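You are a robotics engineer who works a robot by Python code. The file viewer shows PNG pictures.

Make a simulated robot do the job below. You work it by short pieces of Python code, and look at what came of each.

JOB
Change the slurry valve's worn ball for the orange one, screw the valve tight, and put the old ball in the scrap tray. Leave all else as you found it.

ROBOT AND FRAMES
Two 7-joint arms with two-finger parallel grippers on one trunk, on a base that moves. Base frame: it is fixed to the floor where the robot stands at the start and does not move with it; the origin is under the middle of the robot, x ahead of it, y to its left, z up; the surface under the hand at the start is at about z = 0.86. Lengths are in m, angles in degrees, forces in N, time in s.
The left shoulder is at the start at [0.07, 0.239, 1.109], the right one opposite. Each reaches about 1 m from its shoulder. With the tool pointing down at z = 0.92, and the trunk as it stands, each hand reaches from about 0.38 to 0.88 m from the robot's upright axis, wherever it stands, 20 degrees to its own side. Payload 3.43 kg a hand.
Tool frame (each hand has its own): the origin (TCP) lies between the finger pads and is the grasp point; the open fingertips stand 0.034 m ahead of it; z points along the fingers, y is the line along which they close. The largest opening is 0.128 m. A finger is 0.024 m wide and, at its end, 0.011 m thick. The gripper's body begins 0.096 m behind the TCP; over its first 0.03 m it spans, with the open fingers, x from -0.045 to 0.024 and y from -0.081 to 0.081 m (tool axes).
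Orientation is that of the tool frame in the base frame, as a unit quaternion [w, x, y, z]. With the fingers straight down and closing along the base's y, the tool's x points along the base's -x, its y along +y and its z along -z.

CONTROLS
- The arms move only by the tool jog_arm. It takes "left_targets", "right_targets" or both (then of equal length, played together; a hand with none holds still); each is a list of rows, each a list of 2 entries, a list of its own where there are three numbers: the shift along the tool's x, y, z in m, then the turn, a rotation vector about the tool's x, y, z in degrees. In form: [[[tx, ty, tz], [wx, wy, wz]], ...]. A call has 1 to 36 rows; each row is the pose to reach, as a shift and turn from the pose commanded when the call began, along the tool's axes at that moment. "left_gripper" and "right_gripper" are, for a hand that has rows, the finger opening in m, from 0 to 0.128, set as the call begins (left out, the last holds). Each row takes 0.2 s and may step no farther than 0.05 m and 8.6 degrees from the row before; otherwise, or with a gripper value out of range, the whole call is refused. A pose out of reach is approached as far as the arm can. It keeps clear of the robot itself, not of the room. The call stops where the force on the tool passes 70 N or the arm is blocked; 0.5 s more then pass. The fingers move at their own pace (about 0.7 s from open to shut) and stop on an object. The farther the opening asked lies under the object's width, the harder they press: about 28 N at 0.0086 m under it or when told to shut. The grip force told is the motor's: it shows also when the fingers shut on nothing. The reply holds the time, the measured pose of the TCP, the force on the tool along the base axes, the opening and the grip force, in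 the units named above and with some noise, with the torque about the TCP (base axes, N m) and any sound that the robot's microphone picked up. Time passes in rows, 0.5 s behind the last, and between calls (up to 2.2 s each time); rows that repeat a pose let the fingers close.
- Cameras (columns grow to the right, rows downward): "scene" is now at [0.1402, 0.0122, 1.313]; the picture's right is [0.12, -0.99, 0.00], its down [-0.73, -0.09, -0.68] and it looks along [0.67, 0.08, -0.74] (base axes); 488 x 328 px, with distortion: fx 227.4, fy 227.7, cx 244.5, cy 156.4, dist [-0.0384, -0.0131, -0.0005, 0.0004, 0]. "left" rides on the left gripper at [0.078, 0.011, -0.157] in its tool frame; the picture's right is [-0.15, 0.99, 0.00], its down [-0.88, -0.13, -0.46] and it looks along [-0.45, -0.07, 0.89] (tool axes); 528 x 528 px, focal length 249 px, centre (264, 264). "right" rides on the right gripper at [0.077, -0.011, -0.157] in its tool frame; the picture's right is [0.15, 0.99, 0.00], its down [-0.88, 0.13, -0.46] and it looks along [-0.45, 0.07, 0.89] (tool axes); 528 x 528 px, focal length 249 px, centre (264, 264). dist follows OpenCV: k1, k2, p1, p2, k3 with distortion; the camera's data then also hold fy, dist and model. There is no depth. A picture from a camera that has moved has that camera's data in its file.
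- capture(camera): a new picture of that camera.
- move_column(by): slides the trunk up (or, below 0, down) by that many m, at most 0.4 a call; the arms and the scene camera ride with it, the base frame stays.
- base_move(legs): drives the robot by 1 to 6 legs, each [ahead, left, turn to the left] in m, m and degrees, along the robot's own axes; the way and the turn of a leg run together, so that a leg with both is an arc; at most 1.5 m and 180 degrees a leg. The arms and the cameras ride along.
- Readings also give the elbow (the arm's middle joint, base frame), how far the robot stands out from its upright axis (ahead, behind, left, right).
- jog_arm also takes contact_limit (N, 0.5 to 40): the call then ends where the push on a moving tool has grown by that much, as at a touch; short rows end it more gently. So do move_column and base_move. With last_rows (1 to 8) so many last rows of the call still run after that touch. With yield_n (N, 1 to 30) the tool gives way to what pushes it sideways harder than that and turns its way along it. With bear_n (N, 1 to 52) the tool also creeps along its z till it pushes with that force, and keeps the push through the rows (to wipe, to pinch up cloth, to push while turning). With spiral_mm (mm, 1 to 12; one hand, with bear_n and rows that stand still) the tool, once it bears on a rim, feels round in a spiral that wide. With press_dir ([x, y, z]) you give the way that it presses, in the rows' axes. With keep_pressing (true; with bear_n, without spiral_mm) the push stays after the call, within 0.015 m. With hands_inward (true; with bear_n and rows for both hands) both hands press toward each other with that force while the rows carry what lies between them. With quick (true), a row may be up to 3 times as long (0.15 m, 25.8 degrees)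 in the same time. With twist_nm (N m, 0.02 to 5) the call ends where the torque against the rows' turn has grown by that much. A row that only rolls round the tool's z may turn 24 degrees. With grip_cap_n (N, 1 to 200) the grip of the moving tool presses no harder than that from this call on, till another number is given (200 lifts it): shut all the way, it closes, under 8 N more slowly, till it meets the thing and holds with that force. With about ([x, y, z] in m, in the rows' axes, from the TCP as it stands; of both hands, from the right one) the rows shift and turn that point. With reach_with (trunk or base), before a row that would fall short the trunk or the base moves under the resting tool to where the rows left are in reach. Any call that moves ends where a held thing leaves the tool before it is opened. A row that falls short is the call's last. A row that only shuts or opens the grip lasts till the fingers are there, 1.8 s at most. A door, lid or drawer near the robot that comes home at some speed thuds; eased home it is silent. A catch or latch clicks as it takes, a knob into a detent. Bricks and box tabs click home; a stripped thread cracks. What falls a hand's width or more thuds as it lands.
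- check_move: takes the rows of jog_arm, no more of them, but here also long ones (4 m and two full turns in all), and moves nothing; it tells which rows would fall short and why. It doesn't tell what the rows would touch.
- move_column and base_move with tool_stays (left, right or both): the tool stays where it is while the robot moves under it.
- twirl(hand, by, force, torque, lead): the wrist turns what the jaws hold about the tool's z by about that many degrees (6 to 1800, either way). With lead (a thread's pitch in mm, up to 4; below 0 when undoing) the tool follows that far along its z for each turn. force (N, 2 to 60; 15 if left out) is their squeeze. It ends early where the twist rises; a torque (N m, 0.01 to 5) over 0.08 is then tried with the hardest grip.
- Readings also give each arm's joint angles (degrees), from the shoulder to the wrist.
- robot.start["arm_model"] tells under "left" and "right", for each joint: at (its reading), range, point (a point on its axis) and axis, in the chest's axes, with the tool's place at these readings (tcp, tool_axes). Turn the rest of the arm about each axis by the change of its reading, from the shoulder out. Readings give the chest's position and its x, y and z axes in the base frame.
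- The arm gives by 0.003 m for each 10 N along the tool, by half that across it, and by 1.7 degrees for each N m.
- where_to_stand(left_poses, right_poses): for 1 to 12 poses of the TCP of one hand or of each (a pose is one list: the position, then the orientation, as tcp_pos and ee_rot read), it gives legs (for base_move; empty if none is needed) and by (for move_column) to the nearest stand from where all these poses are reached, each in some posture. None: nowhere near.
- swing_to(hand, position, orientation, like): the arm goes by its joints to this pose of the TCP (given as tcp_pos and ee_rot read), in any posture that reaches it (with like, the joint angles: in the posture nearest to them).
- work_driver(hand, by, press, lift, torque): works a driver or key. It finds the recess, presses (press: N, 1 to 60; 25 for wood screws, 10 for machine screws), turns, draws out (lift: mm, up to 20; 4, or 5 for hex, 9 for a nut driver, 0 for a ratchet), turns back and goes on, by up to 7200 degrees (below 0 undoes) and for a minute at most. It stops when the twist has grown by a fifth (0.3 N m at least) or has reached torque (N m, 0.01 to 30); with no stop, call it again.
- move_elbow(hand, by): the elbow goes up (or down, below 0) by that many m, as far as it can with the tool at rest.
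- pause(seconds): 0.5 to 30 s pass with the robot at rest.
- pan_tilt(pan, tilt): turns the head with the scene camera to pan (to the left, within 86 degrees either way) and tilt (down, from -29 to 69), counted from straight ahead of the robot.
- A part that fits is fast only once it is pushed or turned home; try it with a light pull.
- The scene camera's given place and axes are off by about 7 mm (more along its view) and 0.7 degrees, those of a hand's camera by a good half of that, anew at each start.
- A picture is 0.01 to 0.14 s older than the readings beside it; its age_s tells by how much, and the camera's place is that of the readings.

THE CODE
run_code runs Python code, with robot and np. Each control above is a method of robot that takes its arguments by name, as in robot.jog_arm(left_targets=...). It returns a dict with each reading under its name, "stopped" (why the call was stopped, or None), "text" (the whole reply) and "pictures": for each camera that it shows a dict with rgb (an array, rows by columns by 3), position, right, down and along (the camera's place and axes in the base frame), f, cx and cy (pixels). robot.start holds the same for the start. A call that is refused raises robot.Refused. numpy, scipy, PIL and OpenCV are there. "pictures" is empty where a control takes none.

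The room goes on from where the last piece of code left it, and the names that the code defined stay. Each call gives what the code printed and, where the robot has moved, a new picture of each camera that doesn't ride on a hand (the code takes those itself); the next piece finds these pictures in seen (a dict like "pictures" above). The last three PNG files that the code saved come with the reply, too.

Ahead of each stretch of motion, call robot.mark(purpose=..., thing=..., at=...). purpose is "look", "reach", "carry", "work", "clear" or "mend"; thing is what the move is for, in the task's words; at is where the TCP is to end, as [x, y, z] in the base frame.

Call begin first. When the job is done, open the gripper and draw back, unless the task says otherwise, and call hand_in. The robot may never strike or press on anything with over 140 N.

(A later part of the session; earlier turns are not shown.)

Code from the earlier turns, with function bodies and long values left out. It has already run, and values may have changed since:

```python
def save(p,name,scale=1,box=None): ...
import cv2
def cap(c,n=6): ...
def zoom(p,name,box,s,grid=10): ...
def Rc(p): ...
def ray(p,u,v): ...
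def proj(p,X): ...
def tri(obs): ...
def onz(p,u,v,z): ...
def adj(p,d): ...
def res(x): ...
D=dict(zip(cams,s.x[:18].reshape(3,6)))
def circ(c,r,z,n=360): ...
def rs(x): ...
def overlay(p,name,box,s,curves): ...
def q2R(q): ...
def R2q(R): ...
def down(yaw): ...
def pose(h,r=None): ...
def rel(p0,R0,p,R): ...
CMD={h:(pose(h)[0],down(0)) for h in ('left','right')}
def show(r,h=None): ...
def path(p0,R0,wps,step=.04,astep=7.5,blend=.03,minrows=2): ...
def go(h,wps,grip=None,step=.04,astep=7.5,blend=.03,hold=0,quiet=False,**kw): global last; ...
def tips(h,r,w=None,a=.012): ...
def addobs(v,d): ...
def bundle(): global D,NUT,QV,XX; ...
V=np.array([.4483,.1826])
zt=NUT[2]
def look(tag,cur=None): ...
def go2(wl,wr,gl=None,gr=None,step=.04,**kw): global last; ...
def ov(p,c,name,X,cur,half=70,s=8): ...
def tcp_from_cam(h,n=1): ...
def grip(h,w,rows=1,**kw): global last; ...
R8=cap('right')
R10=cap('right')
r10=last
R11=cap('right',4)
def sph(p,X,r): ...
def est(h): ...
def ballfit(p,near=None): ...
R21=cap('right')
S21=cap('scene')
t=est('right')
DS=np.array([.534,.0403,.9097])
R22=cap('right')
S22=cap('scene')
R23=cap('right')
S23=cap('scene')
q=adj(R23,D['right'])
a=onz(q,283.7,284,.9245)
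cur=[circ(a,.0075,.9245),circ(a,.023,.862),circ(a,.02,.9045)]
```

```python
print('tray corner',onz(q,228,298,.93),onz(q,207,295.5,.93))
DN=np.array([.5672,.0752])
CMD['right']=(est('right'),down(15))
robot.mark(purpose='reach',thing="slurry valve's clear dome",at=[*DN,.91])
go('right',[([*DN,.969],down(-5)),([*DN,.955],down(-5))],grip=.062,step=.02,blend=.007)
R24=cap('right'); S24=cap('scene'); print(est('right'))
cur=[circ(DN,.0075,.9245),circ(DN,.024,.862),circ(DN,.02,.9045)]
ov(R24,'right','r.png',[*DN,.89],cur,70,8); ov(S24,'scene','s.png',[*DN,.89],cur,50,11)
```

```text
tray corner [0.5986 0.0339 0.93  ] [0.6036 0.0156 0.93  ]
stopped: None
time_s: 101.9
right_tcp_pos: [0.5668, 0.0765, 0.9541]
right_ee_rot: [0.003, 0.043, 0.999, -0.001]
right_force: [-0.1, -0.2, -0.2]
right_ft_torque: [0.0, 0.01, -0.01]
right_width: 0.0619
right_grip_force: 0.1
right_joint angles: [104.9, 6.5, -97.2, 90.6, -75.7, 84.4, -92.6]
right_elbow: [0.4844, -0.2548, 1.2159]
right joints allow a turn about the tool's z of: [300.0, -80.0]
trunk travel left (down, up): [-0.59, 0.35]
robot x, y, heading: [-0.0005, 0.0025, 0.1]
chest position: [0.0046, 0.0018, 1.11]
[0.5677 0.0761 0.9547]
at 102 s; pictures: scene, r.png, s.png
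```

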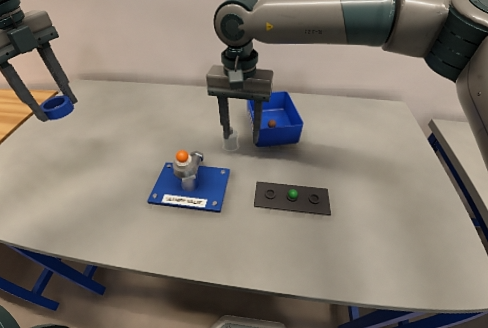

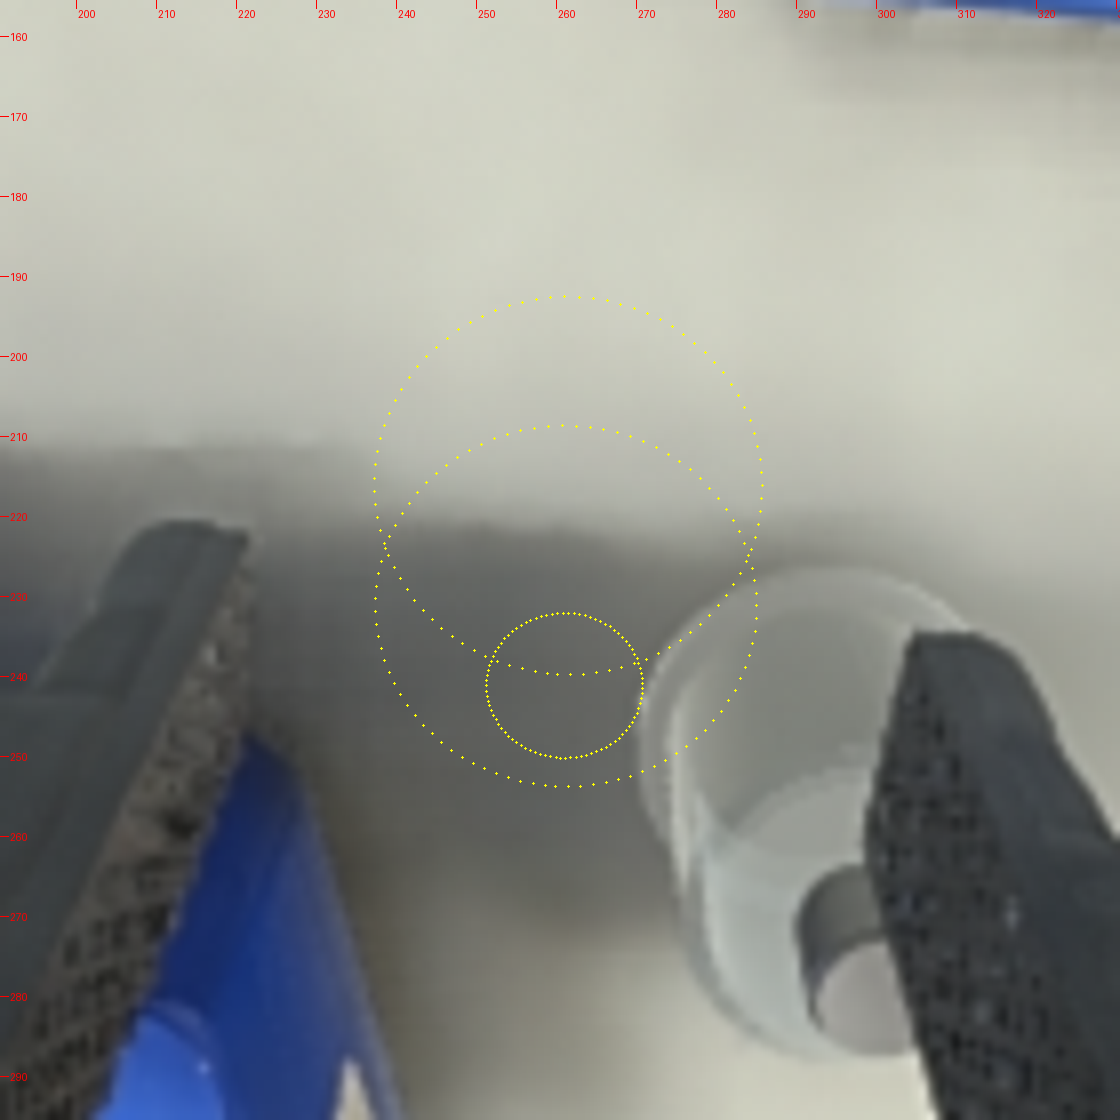

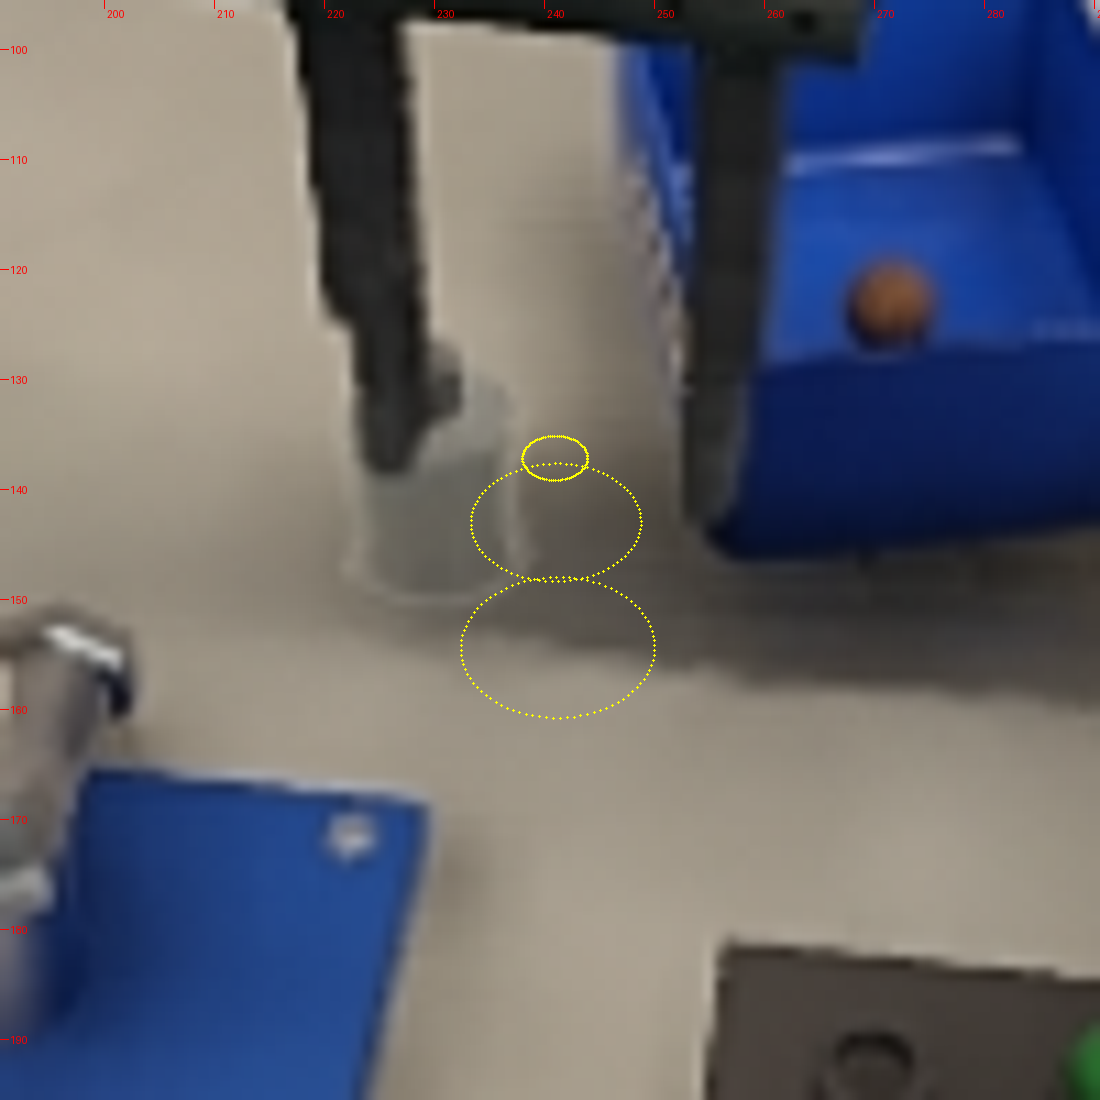

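```python
print(onz(adj(R24,D['right']),300.7,280.5,.9245))
last=robot.pause(seconds=1.0); show(last,'right')
R25=cap('right'); S25=cap('scene')
a=onz(adj(R24,D['right']),300.7,280.5,.9245)
cur=[circ(a,.0075,.9245),circ(a,.024,.862),circ(a,.02,.9045)]
ov(R25,'right','r.png',[*a[:2],.89],cur,70,8); ov(S25,'scene','s.png',[*a[:2],.89],cur,50,11)
```

```text
[0.6002 0.1102 0.9245]
stopped: None
time_s: 102.9
right_tcp_pos: [0.5672, 0.0762, 0.9543]
right_ee_rot: [0.003, 0.043, 0.999, -0.001]
right_force: [0.4, -0.5, 0.2]
right_mean force: [-0.06, 0.14, 0.08]
right_ft_torque: [-0.03, 0.0, 0.01]
right_width: 0.0619
right_grip_force: 0.1
right_joint angles: [104.9, 6.5, -97.1, 90.5, -75.7, 84.5, -92.6]
right_elbow: [0.4844, -0.2548, 1.2159]
trunk travel left (down, up): [-0.59, 0.35]
robot x, y, heading: [-0.0005, 0.0025, 0.1]
chest position: [0.0046, 0.0018, 1.11]
at 103 s; pictures: scene, r.png, s.png
```

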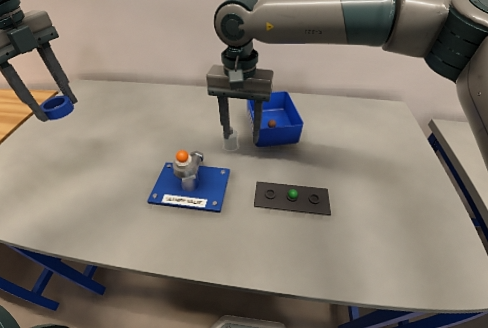

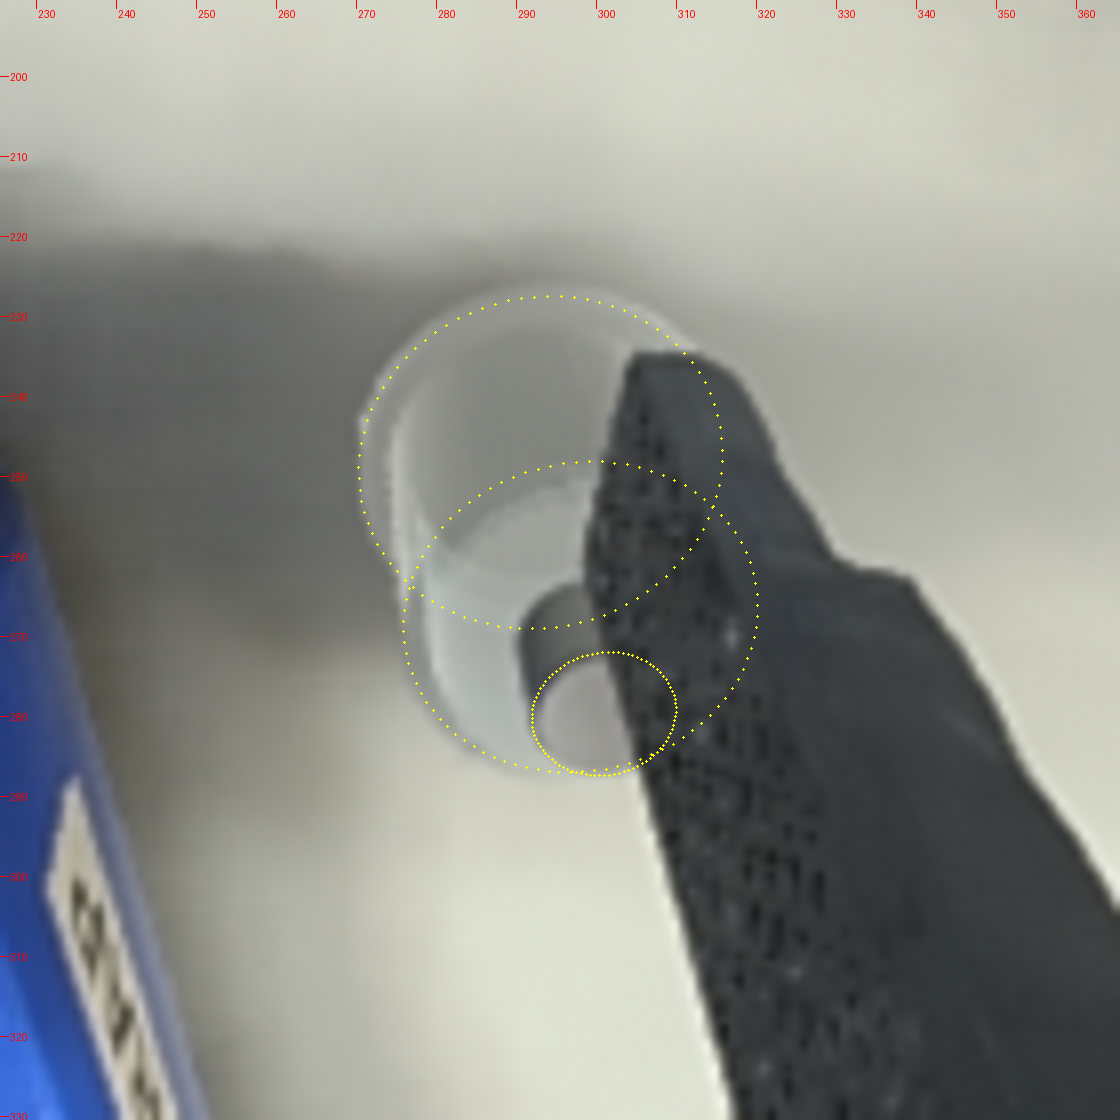

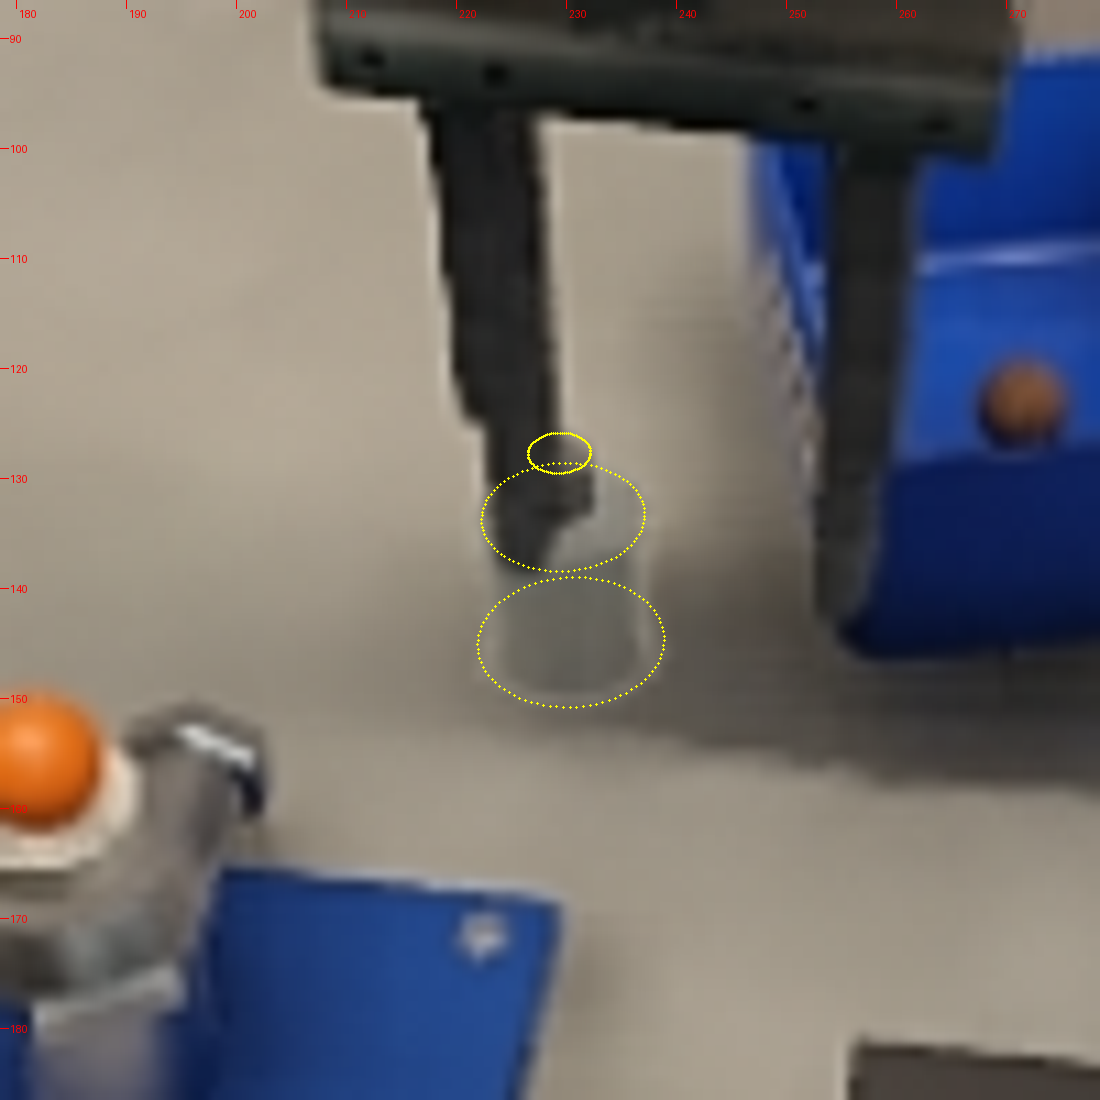

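```python
DN=np.array([.5998,.1102])
CMD['right']=(est('right'),down(-5))
robot.mark(purpose='reach',thing="slurry valve's clear dome",at=[*DN,.91])
go('right',[([.570,.083,.973],down(-5)),([*DN,.973],down(-5)),([*DN,.950],down(-5))],step=.02,blend=.01)
R26=cap('right'); S26=cap('scene'); print(est('right'))
cur=[circ(DN,.0075,.9245),circ(DN,.024,.862),circ(DN,.02,.9045)]
ov(R26,'right','r.png',[*DN,.89],cur,80,7); ov(S26,'scene','s.png',[*DN,.89],cur,50,11)
```

```text
stopped: None
time_s: 104.5
right_tcp_pos: [0.599, 0.1084, 0.9499]
right_ee_rot: [0.003, 0.043, 0.999, -0.001]
right_force: [0.3, 0.3, 1.0]
right_ft_torque: [0.01, 0.02, 0.02]
right_width: 0.0619
right_grip_force: 0.0
right_joint angles: [103.3, 1.0, -97.1, 79.8, -76.2, 85.6, -97.7]
right_elbow: [0.4882, -0.2149, 1.2064]
right joints allow a turn about the tool's z of: [300.0, -70.0]
trunk travel left (down, up): [-0.59, 0.35]
robot x, y, heading: [-0.0005, 0.0025, 0.1]
chest position: [0.0047, 0.0019, 1.11]
[0.5984 0.109  0.9495]
at 105 s; pictures: scene, r.png, s.png
```

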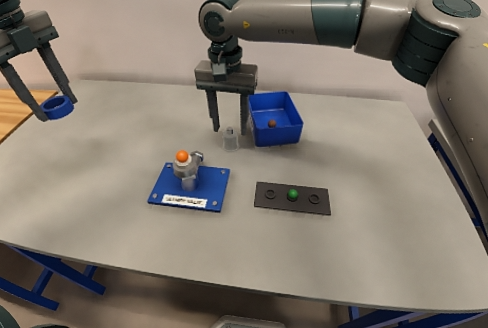

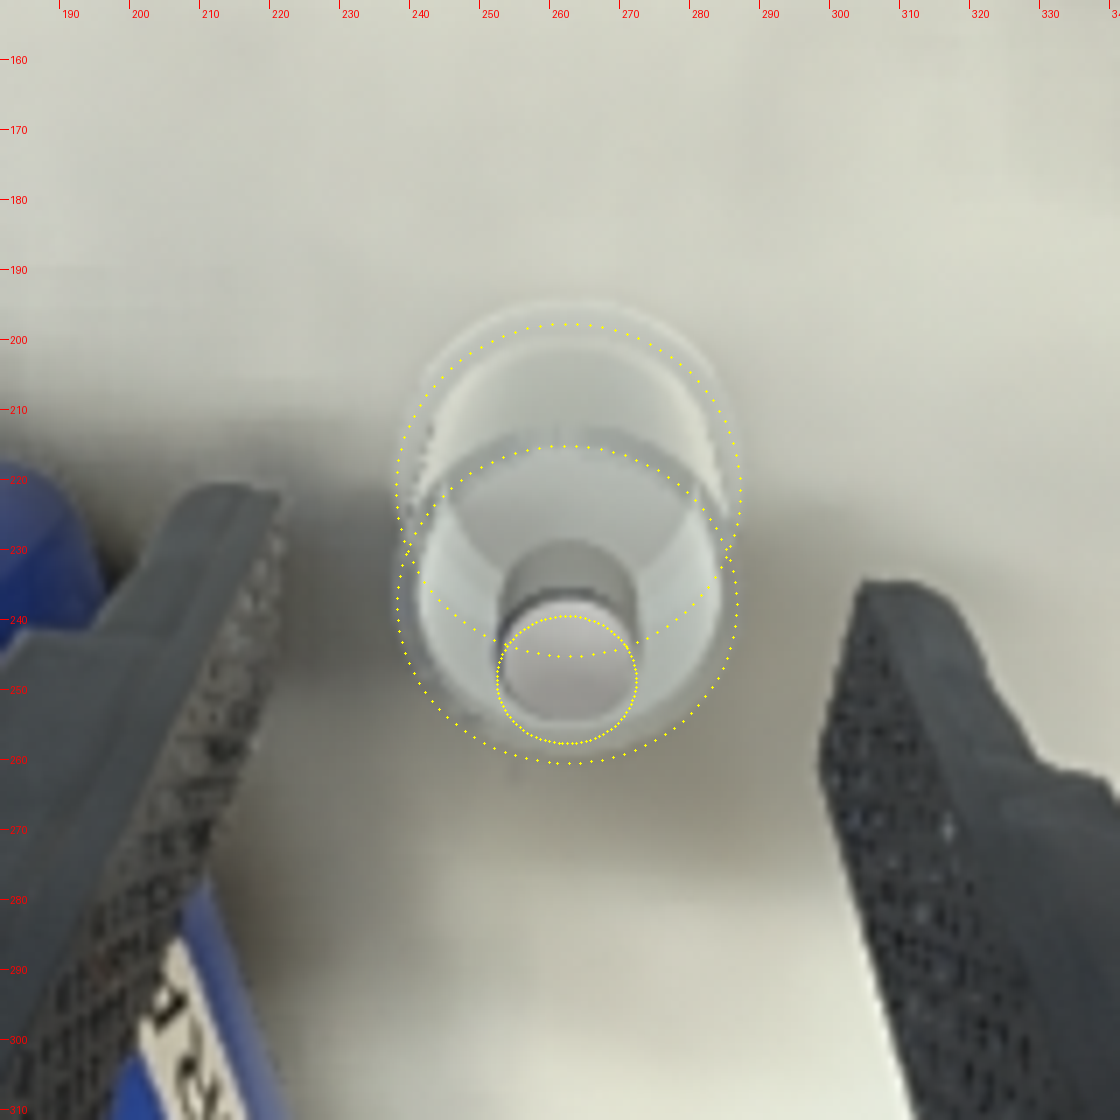

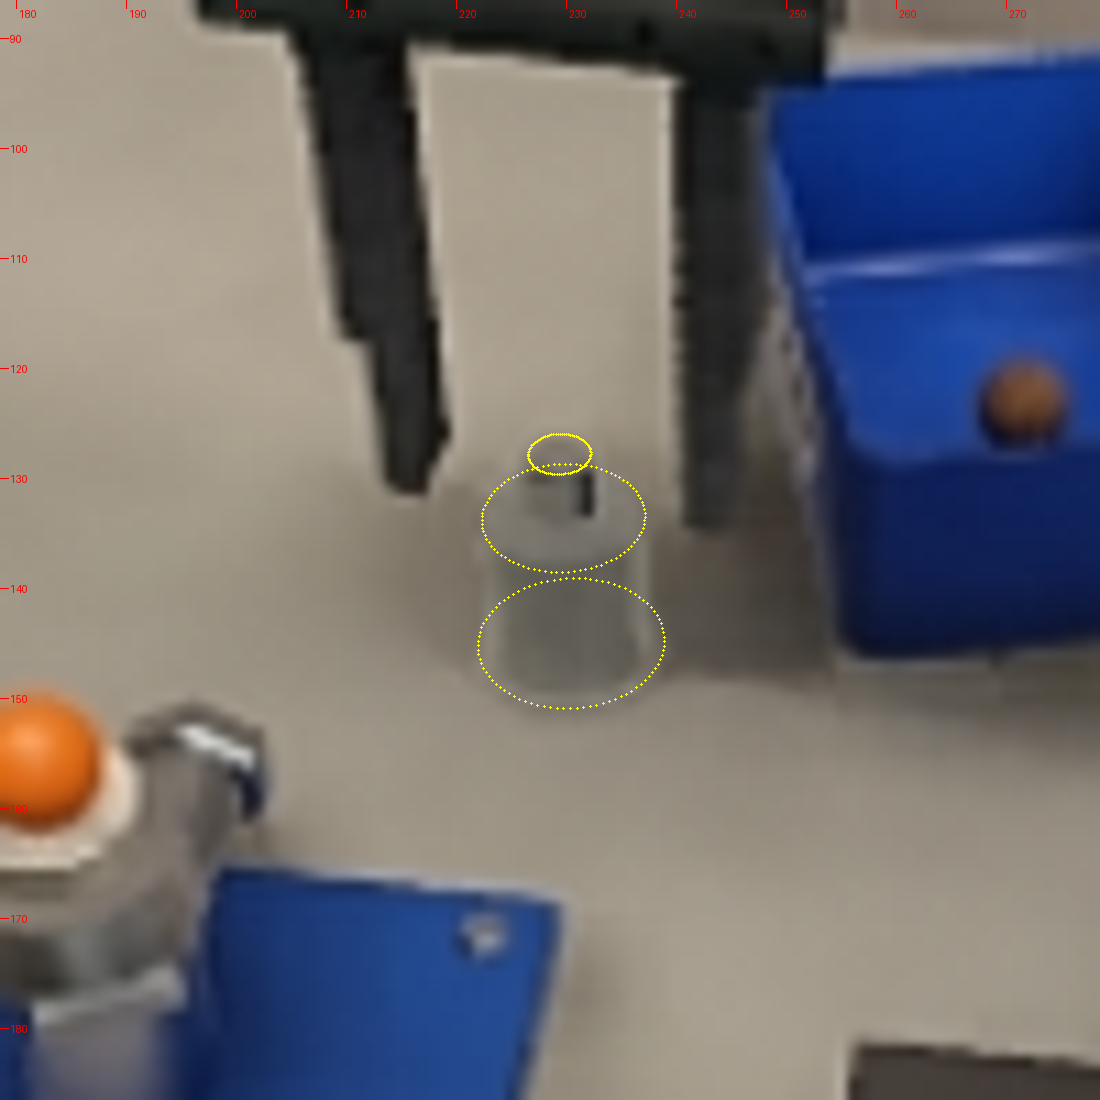

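```python
a=onz(adj(R26,D['right']),262.7,246,.9245); print(a)
a0=onz(adj(R10,D['right']),261,273.2,.9245); print('earlier nozzle minus tcp',a0-r10['right_tcp_pos'])
CMD['right']=(est('right'),down(-5))
t=np.array([.5982,.110,.9098])
go('right',[(t,down(-5))],step=.012)
R27=cap('right',4)
def shift(pa,pb,box,m=12):
    g=lambda p:cv2.Laplacian(cv2.GaussianBlur(cv2.resize(cv2.cvtColor(p['rgb'],cv2.COLOR_RGB2GRAY).astype(np.float32),None,fx=4,fy=4,interpolation=cv2.INTER_CUBIC),(0,0),5),cv2.CV_32F)
    A,B=g(pa),g(pb); x0,y0,x1,y1=[4*v for v in box]; m*=4
    r=cv2.matchTemplate(B[y0-m:y1+m,x0-m:x1+m],A[y0:y1,x0:x1],cv2.TM_CCOEFF_NORMED); _,s,_,l=cv2.minMaxLoc(r); return (np.array(l)-m)/4,s
sh,sc=shift(R11,R27,(245,248,278,286)); print(sh,sc)
if np.abs(sh).max()<3 and sc>.5: grip('right',0.0,grip_cap_n=14)
R28=cap('right'); r28=last; print(shift(R10,R28,(245,248,278,286)),est('right'))
zoom(R28,'r.png',(200,190,330,310),8); zoom(R10,'r0.png',(200,190,330,310),8)
```

```text
[0.5975 0.1102 0.9245]
earlier nozzle minus tcp [0.0011 0.0001 0.0148]
stopped: None
time_s: 106.1
right_tcp_pos: [0.5984, 0.1101, 0.9098]
right_ee_rot: [0.003, 0.043, 0.999, -0.001]
right_force: [-0.6, -0.9, -0.1]
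right_ft_torque: [0.0, -0.02, -0.02]
right_width: 0.0619
right_grip_force: 0.1
right_joint angles: [100.2, 0.7, -98.9, 80.4, -78.9, 83.0, -96.9]
right_elbow: [0.4934, -0.2137, 1.1818]
right joints allow a turn about the tool's z of: [300.0, -70.0]
trunk travel left (down, up): [-0.59, 0.35]
robot x, y, heading: [-0.0005, 0.0025, 0.1]
chest position: [0.0047, 0.0019, 1.11]
[-0.75 -3.25] 0.877413272857666
(array([-1.  , -2.25]), 0.9339962601661682) [0.5988 0.1105 0.9099]
at 106 s; pictures: scene, r.png, r0.png
```

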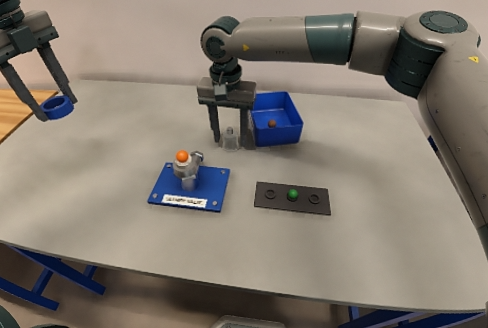

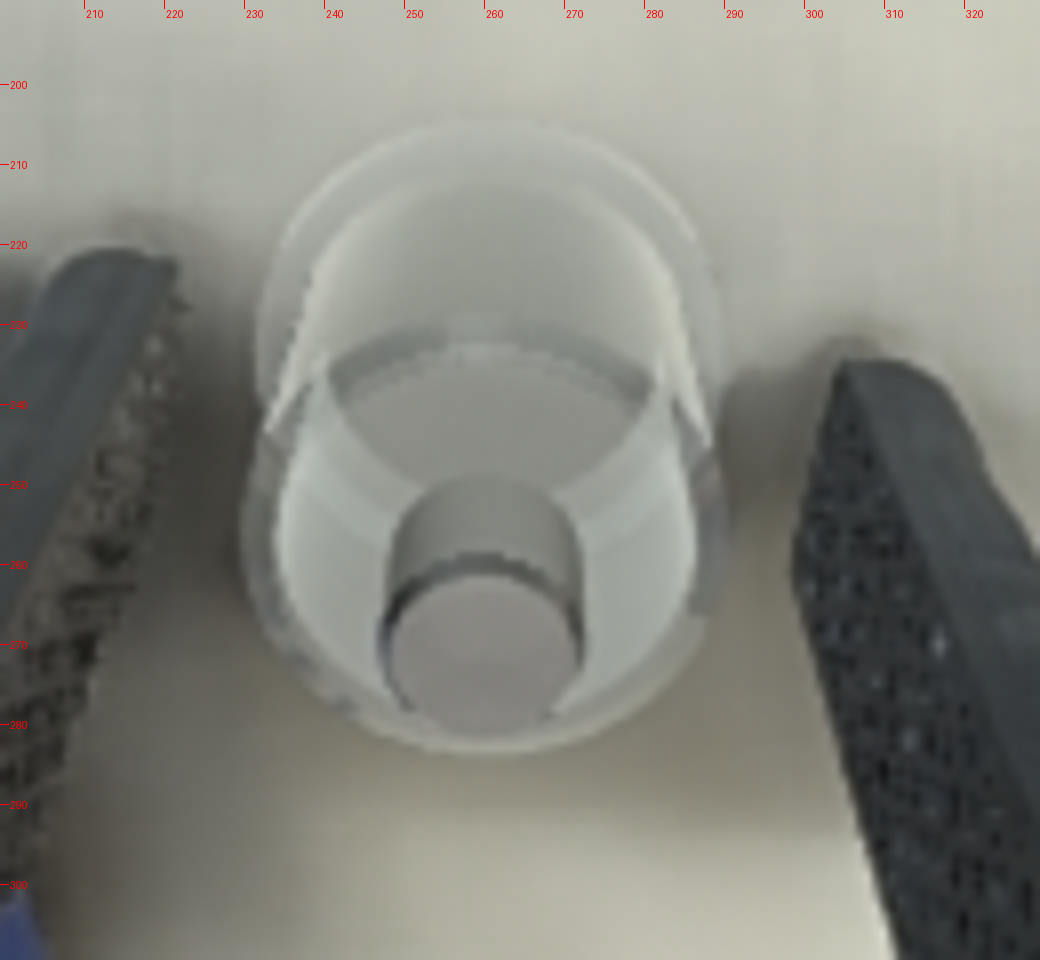

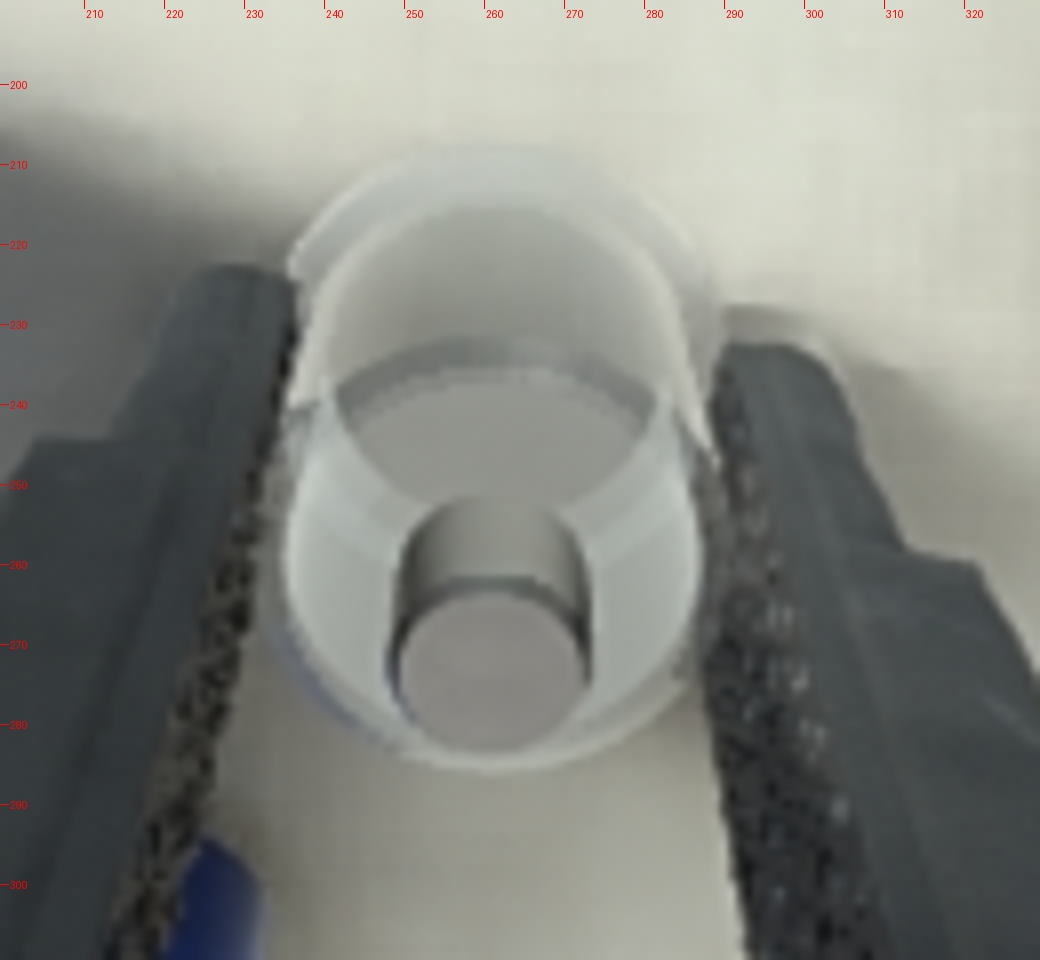

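```python
t=CMD['right'][0]+[-.0013,-.0004,0]
go('right',[(t,down(-5))],grip=0.0,grip_cap_n=14,hold=4)
R28=cap('right',4); r28=last; print(shift(R10,R28,(245,248,278,286)),est('right'))
if .036<last['right_width']<.042:
    CMD['right']=(est('right'),pose('right')[1])
    robot.mark(purpose='carry',thing="slurry valve's clear dome",at=[.4484,.1828,.9984])
    go('right',[([*t[:2],1.05],down(-5)),([.4484,.1828,1.05],down(15))],blend=.055,step=.035)
R29=cap('right'); S29=cap('scene'); print(shift(R10,R29,(245,248,278,286)),est('right'))
zoom(R29,'r.png',(200,170,330,310),8); ov(S29,'scene','s.png',[*V,.99],[],50,11)
```

```text
stopped: None
time_s: 108.4
right_tcp_pos: [0.5988, 0.1118, 0.9102]
right_ee_rot: [0.001, 0.042, 0.999, -0.002]
right_force: [0.7, -0.1, 0.5]
right_mean force: [0.18, 0.15, 0.08]
right_ft_torque: [0.03, 0.02, 0.0]
right_width: 0.0404
right_grip_force: 14.1
right_joint angles: [100.2, 0.6, -98.8, 80.1, -78.7, 83.3, -97.0]
right_elbow: [0.4928, -0.2115, 1.1831]
right joints allow a turn about the tool's z of: [300.0, -70.0]
trunk travel left (down, up): [-0.59, 0.35]
robot x, y, heading: [-0.0005, 0.0025, 0.1]
chest position: [0.0047, 0.002, 1.11]
(array([ 0.25, -1.75]), 0.9611774682998657) [0.5989 0.1116 0.9105]
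stopped: None
time_s: 111.1
right_tcp_pos: [0.4464, 0.1825, 1.0487]
right_ee_rot: [0.003, -0.128, 0.992, -0.001]
right_force: [0.3, 0.8, 0.3]
right_ft_torque: [-0.01, -0.01, -0.03]
right_width: 0.0404
right_grip_force: 13.5
right_joint angles: [113.1, -6.4, -87.2, 91.0, -67.5, 89.6, -96.9]
right_elbow: [0.4589, -0.1591, 1.2765]
right joints allow a turn about the tool's z of: [220.0, -80.0]
trunk travel left (down, up): [-0.59, 0.35]
robot x, y, heading: [-0.0005, 0.0025, 0.1]
chest position: [0.0035, 0.003, 1.11]
(array([ 0.25, -1.75]), 0.9127895832061768) [0.4466 0.1822 1.0493]
at 111 s; pictures: scene, r.png, s.png
```

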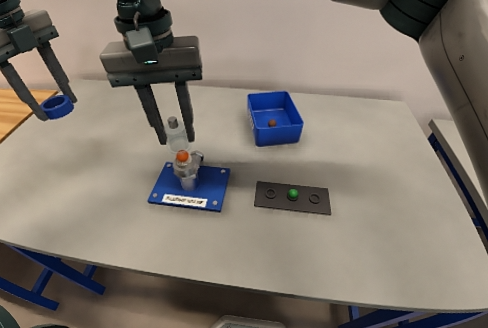

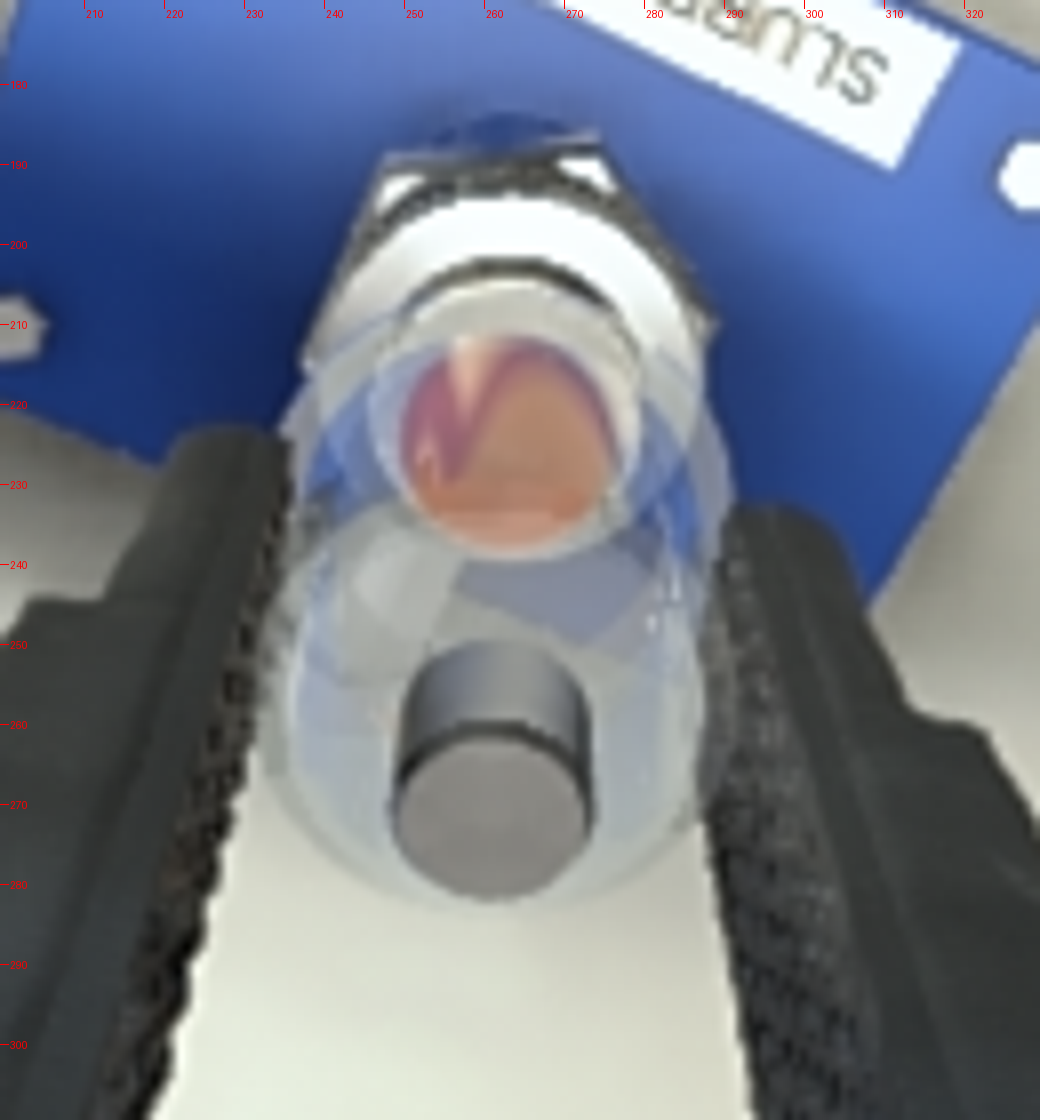

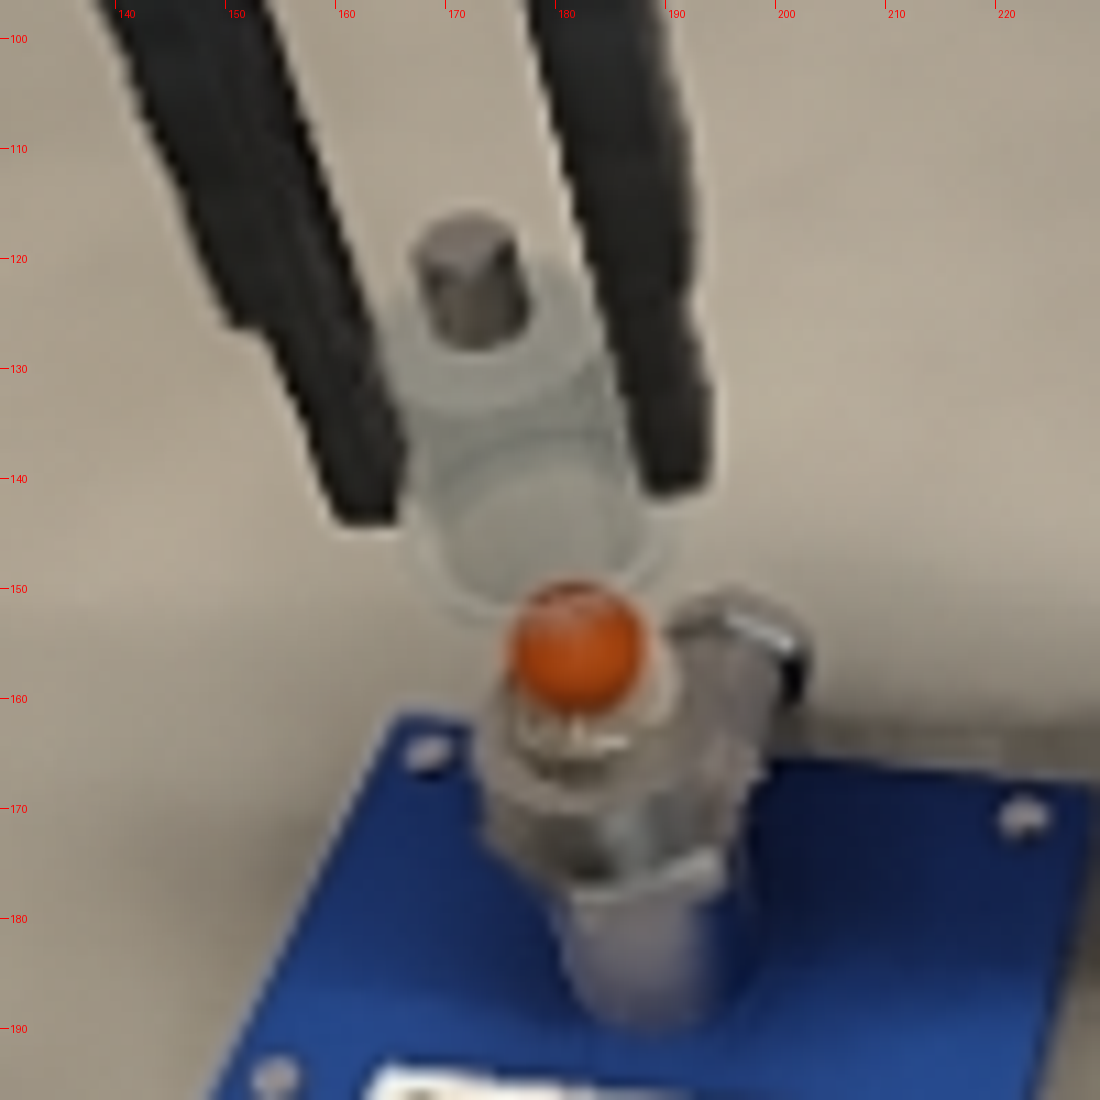

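```python
CMD['right']=(est('right'),pose('right')[1])
t=np.array([.4493,.183])
go('right',[([*t,1.036],down(15)),([*t,1.011],down(15))],step=.008,contact_limit=4)
R30=cap('right'); S30=cap('scene'); print(est('right'))
print('dome in hand',shift(R8,R30,(245,248,278,286)))
cur=[circ([.4485,.1827],.0245,.950)]
overlay(adj(R30,D['right']),'r.png',(210,180,320,290),10,cur); overlay(adj(R8,D['right']),'r0.png',(210,180,320,290),10,cur); ov(S30,'scene','s.png',[*V,.97],[],35,15)
print('body',shift(R8,R30,(240,192,285,207)))
```

```text
stopped: None
time_s: 113.3
right_tcp_pos: [0.4497, 0.1829, 1.0098]
right_ee_rot: [0.001, -0.133, 0.991, 0.004]
right_force: [-0.1, -0.1, -0.4]
right_ft_torque: [0.0, -0.01, 0.02]
right_width: 0.0404
right_grip_force: 13.7
right_joint angles: [109.9, -6.4, -89.4, 93.0, -70.7, 86.9, -96.3]
right_elbow: [0.4653, -0.1627, 1.2511]
right joints allow a turn about the tool's z of: [220.0, -80.0]
trunk travel left (down, up): [-0.59, 0.35]
robot x, y, heading: [-0.0005, 0.0025, 0.1]
chest position: [0.0037, 0.003, 1.11]
[0.4489 0.1829 1.0106]
dome in hand (array([ 0.25, -1.75]), 0.9202402830123901)
body (array([-0.25, -5.5 ]), 0.8296085596084595)
at 113 s; pictures: scene, r.png, r0.png, s.png
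```

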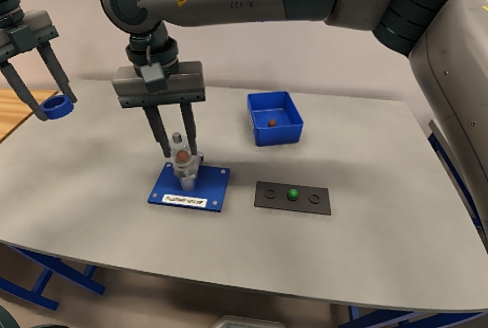

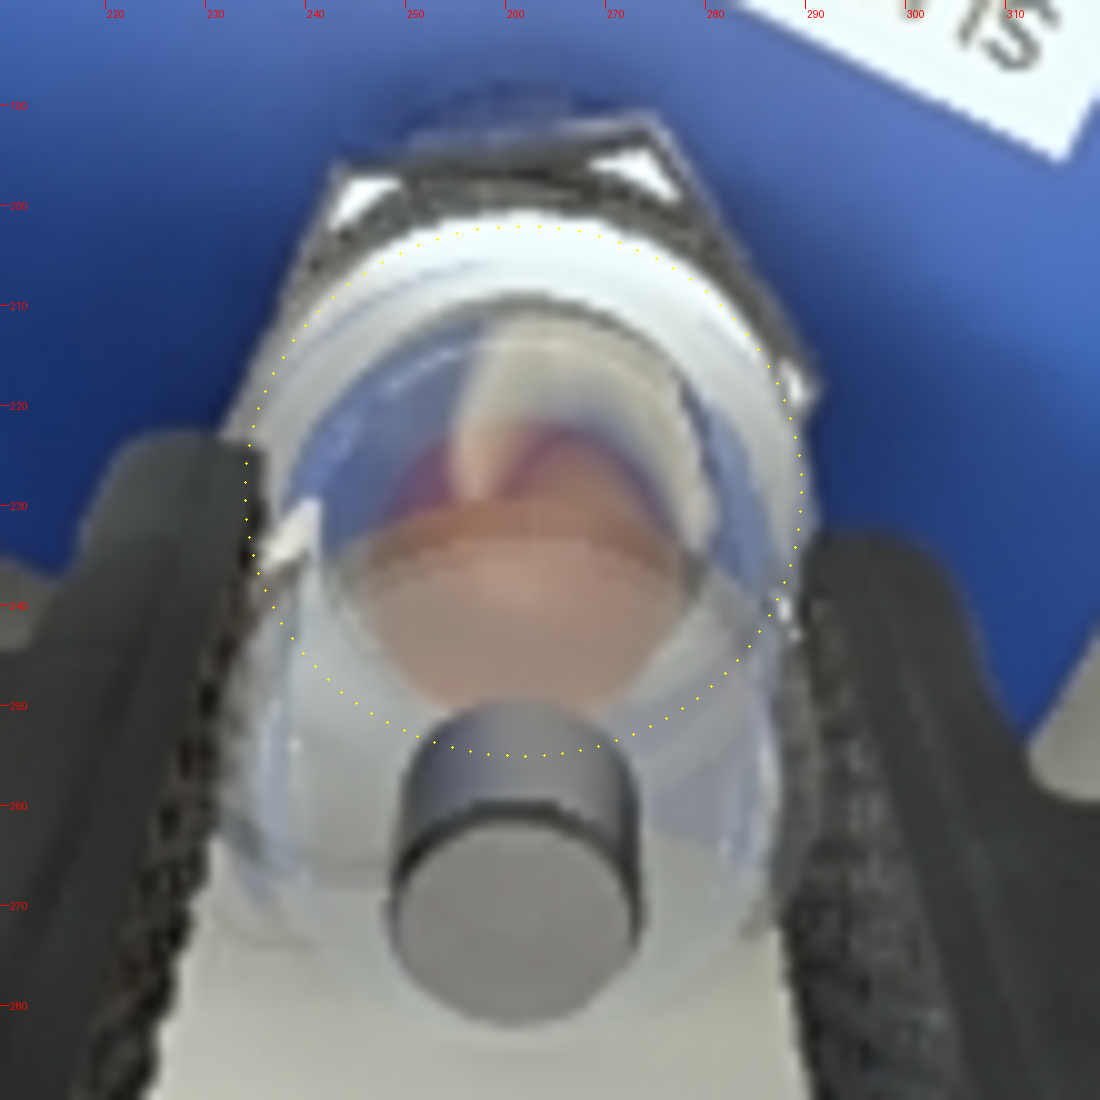

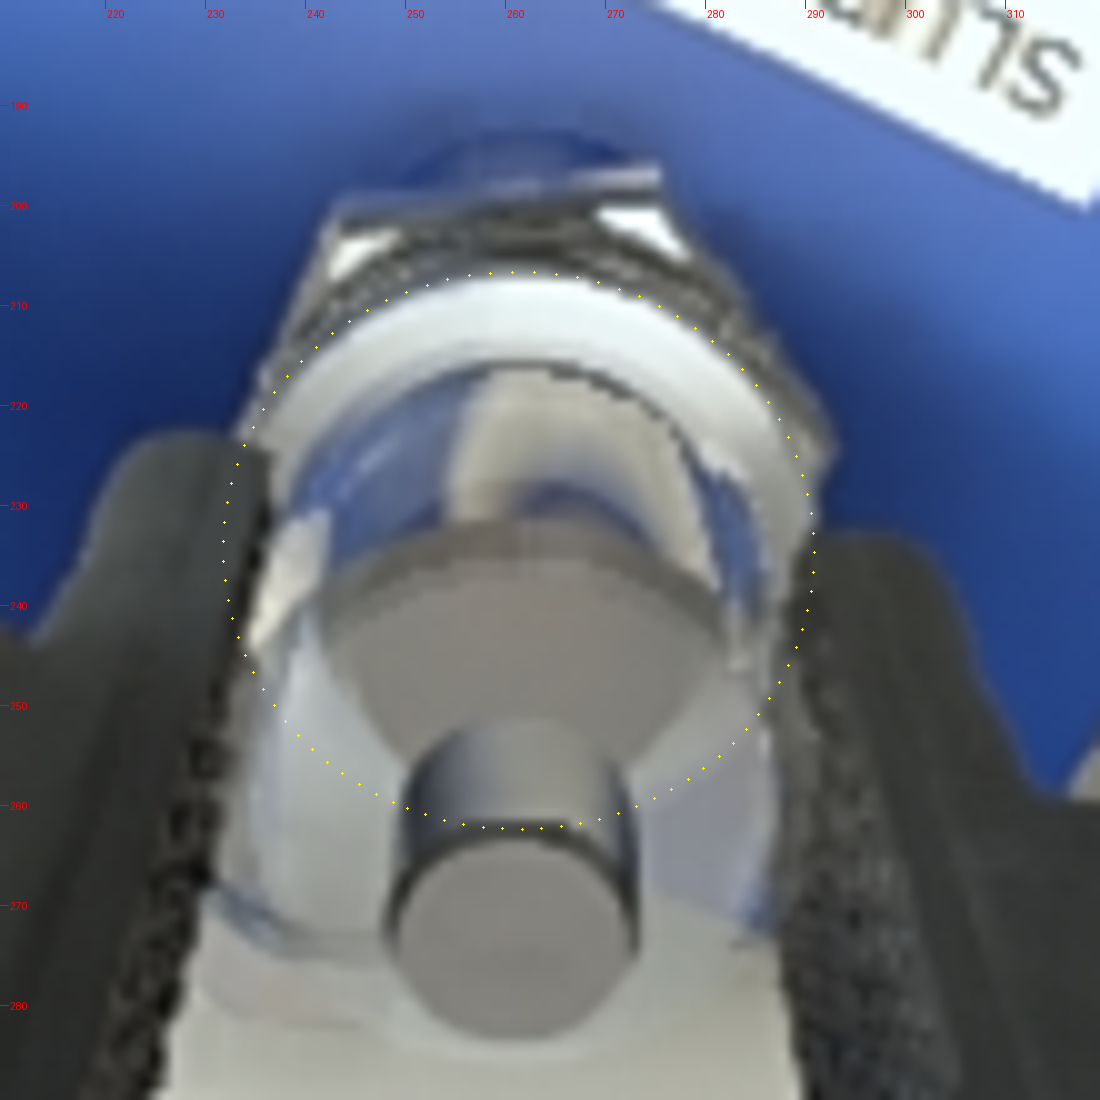

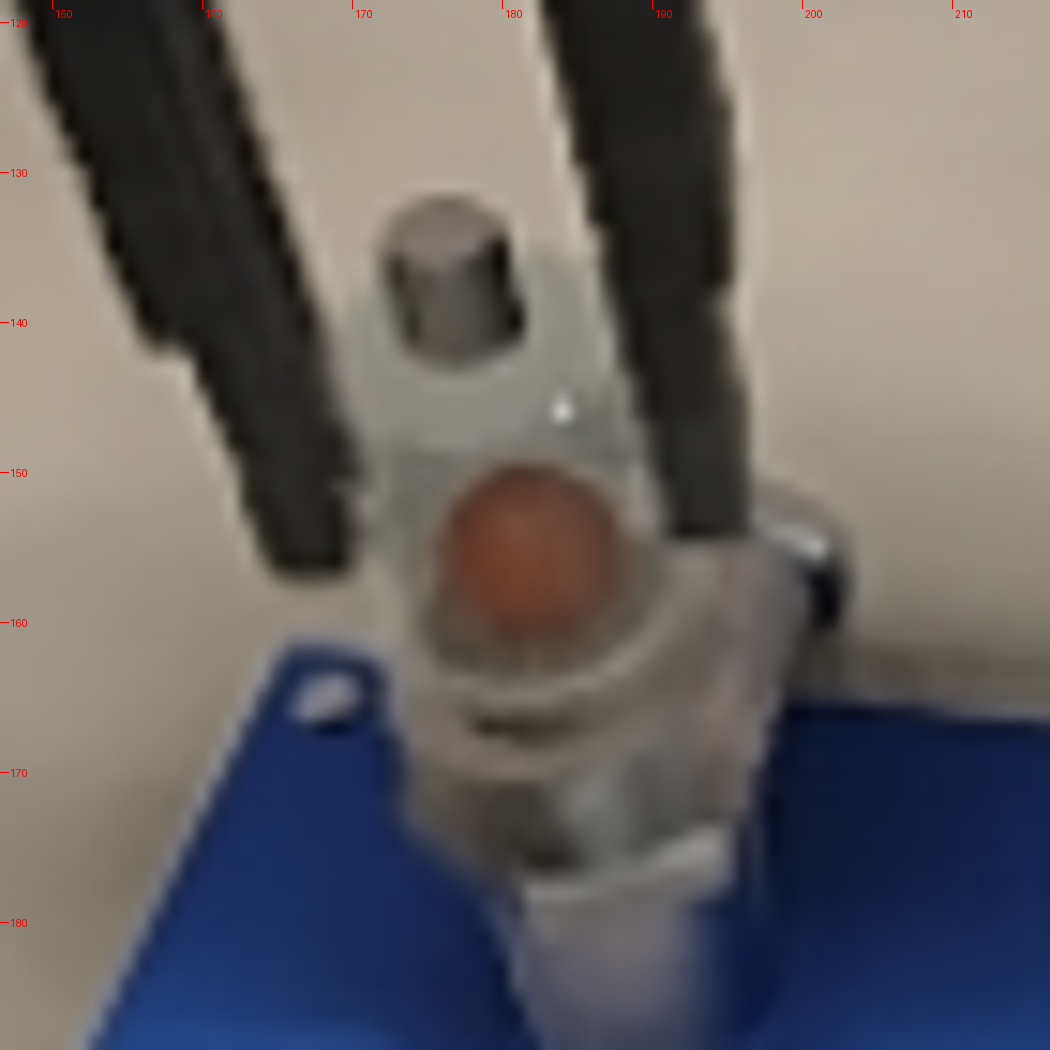

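```python
t=CMD['right'][0]+[-.0007,-.0002,0]
go('right',[([*t[:2],1.008],down(15)),([*t[:2],.995],down(15))],step=.002,contact_limit=4)
R31=cap('right'); S31=cap('scene'); print(est('right'))
print('dome in hand',shift(R8,R31,(245,248,278,286)));print('body',shift(R8,R31,(240,192,285,207)))
zoom(R31,'r.png',(210,180,320,290),10); ov(S31,'scene','s.png',[*V,.97],[circ(V,.0075,zt+.055)],35,15)
```

```text
stopped: stopped in row 5 (right hand): the force on the tool changed by as much as was asked; the commanded pose now lies on the row's line, as far along as the tool got
time_s: 114.9
right_tcp_pos: [0.4495, 0.1823, 1.0083]
right_ee_rot: [0.0, -0.133, 0.991, 0.003]
right_force: [0.3, 0.0, 0.5]
right_ft_torque: [0.0, 0.0, -0.01]
right_width: 0.0404
right_grip_force: 13.3
right_joint angles: [109.7, -6.3, -89.5, 93.2, -70.9, 86.8, -96.1]
right_elbow: [0.4668, -0.1586, 1.2537]
right joints allow a turn about the tool's z of: [230.0, -80.0]
trunk travel left (down, up): [-0.59, 0.35]
robot x, y, heading: [-0.0005, 0.0025, 0.1]
chest position: [0.0036, 0.003, 1.11]
stopped in row 5 (right hand): the force on the tool changed by as much as was asked; the commanded pose now lies on the row's line, as far along as the tool got
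[0.4489 0.1816 1.0082]
dome in hand (array([ 0.25, -1.75]), 0.9175326228141785)
body (array([ 0.  , -4.25]), 0.9128172993659973)
at 115 s; pictures: scene, r.png, s.png
```

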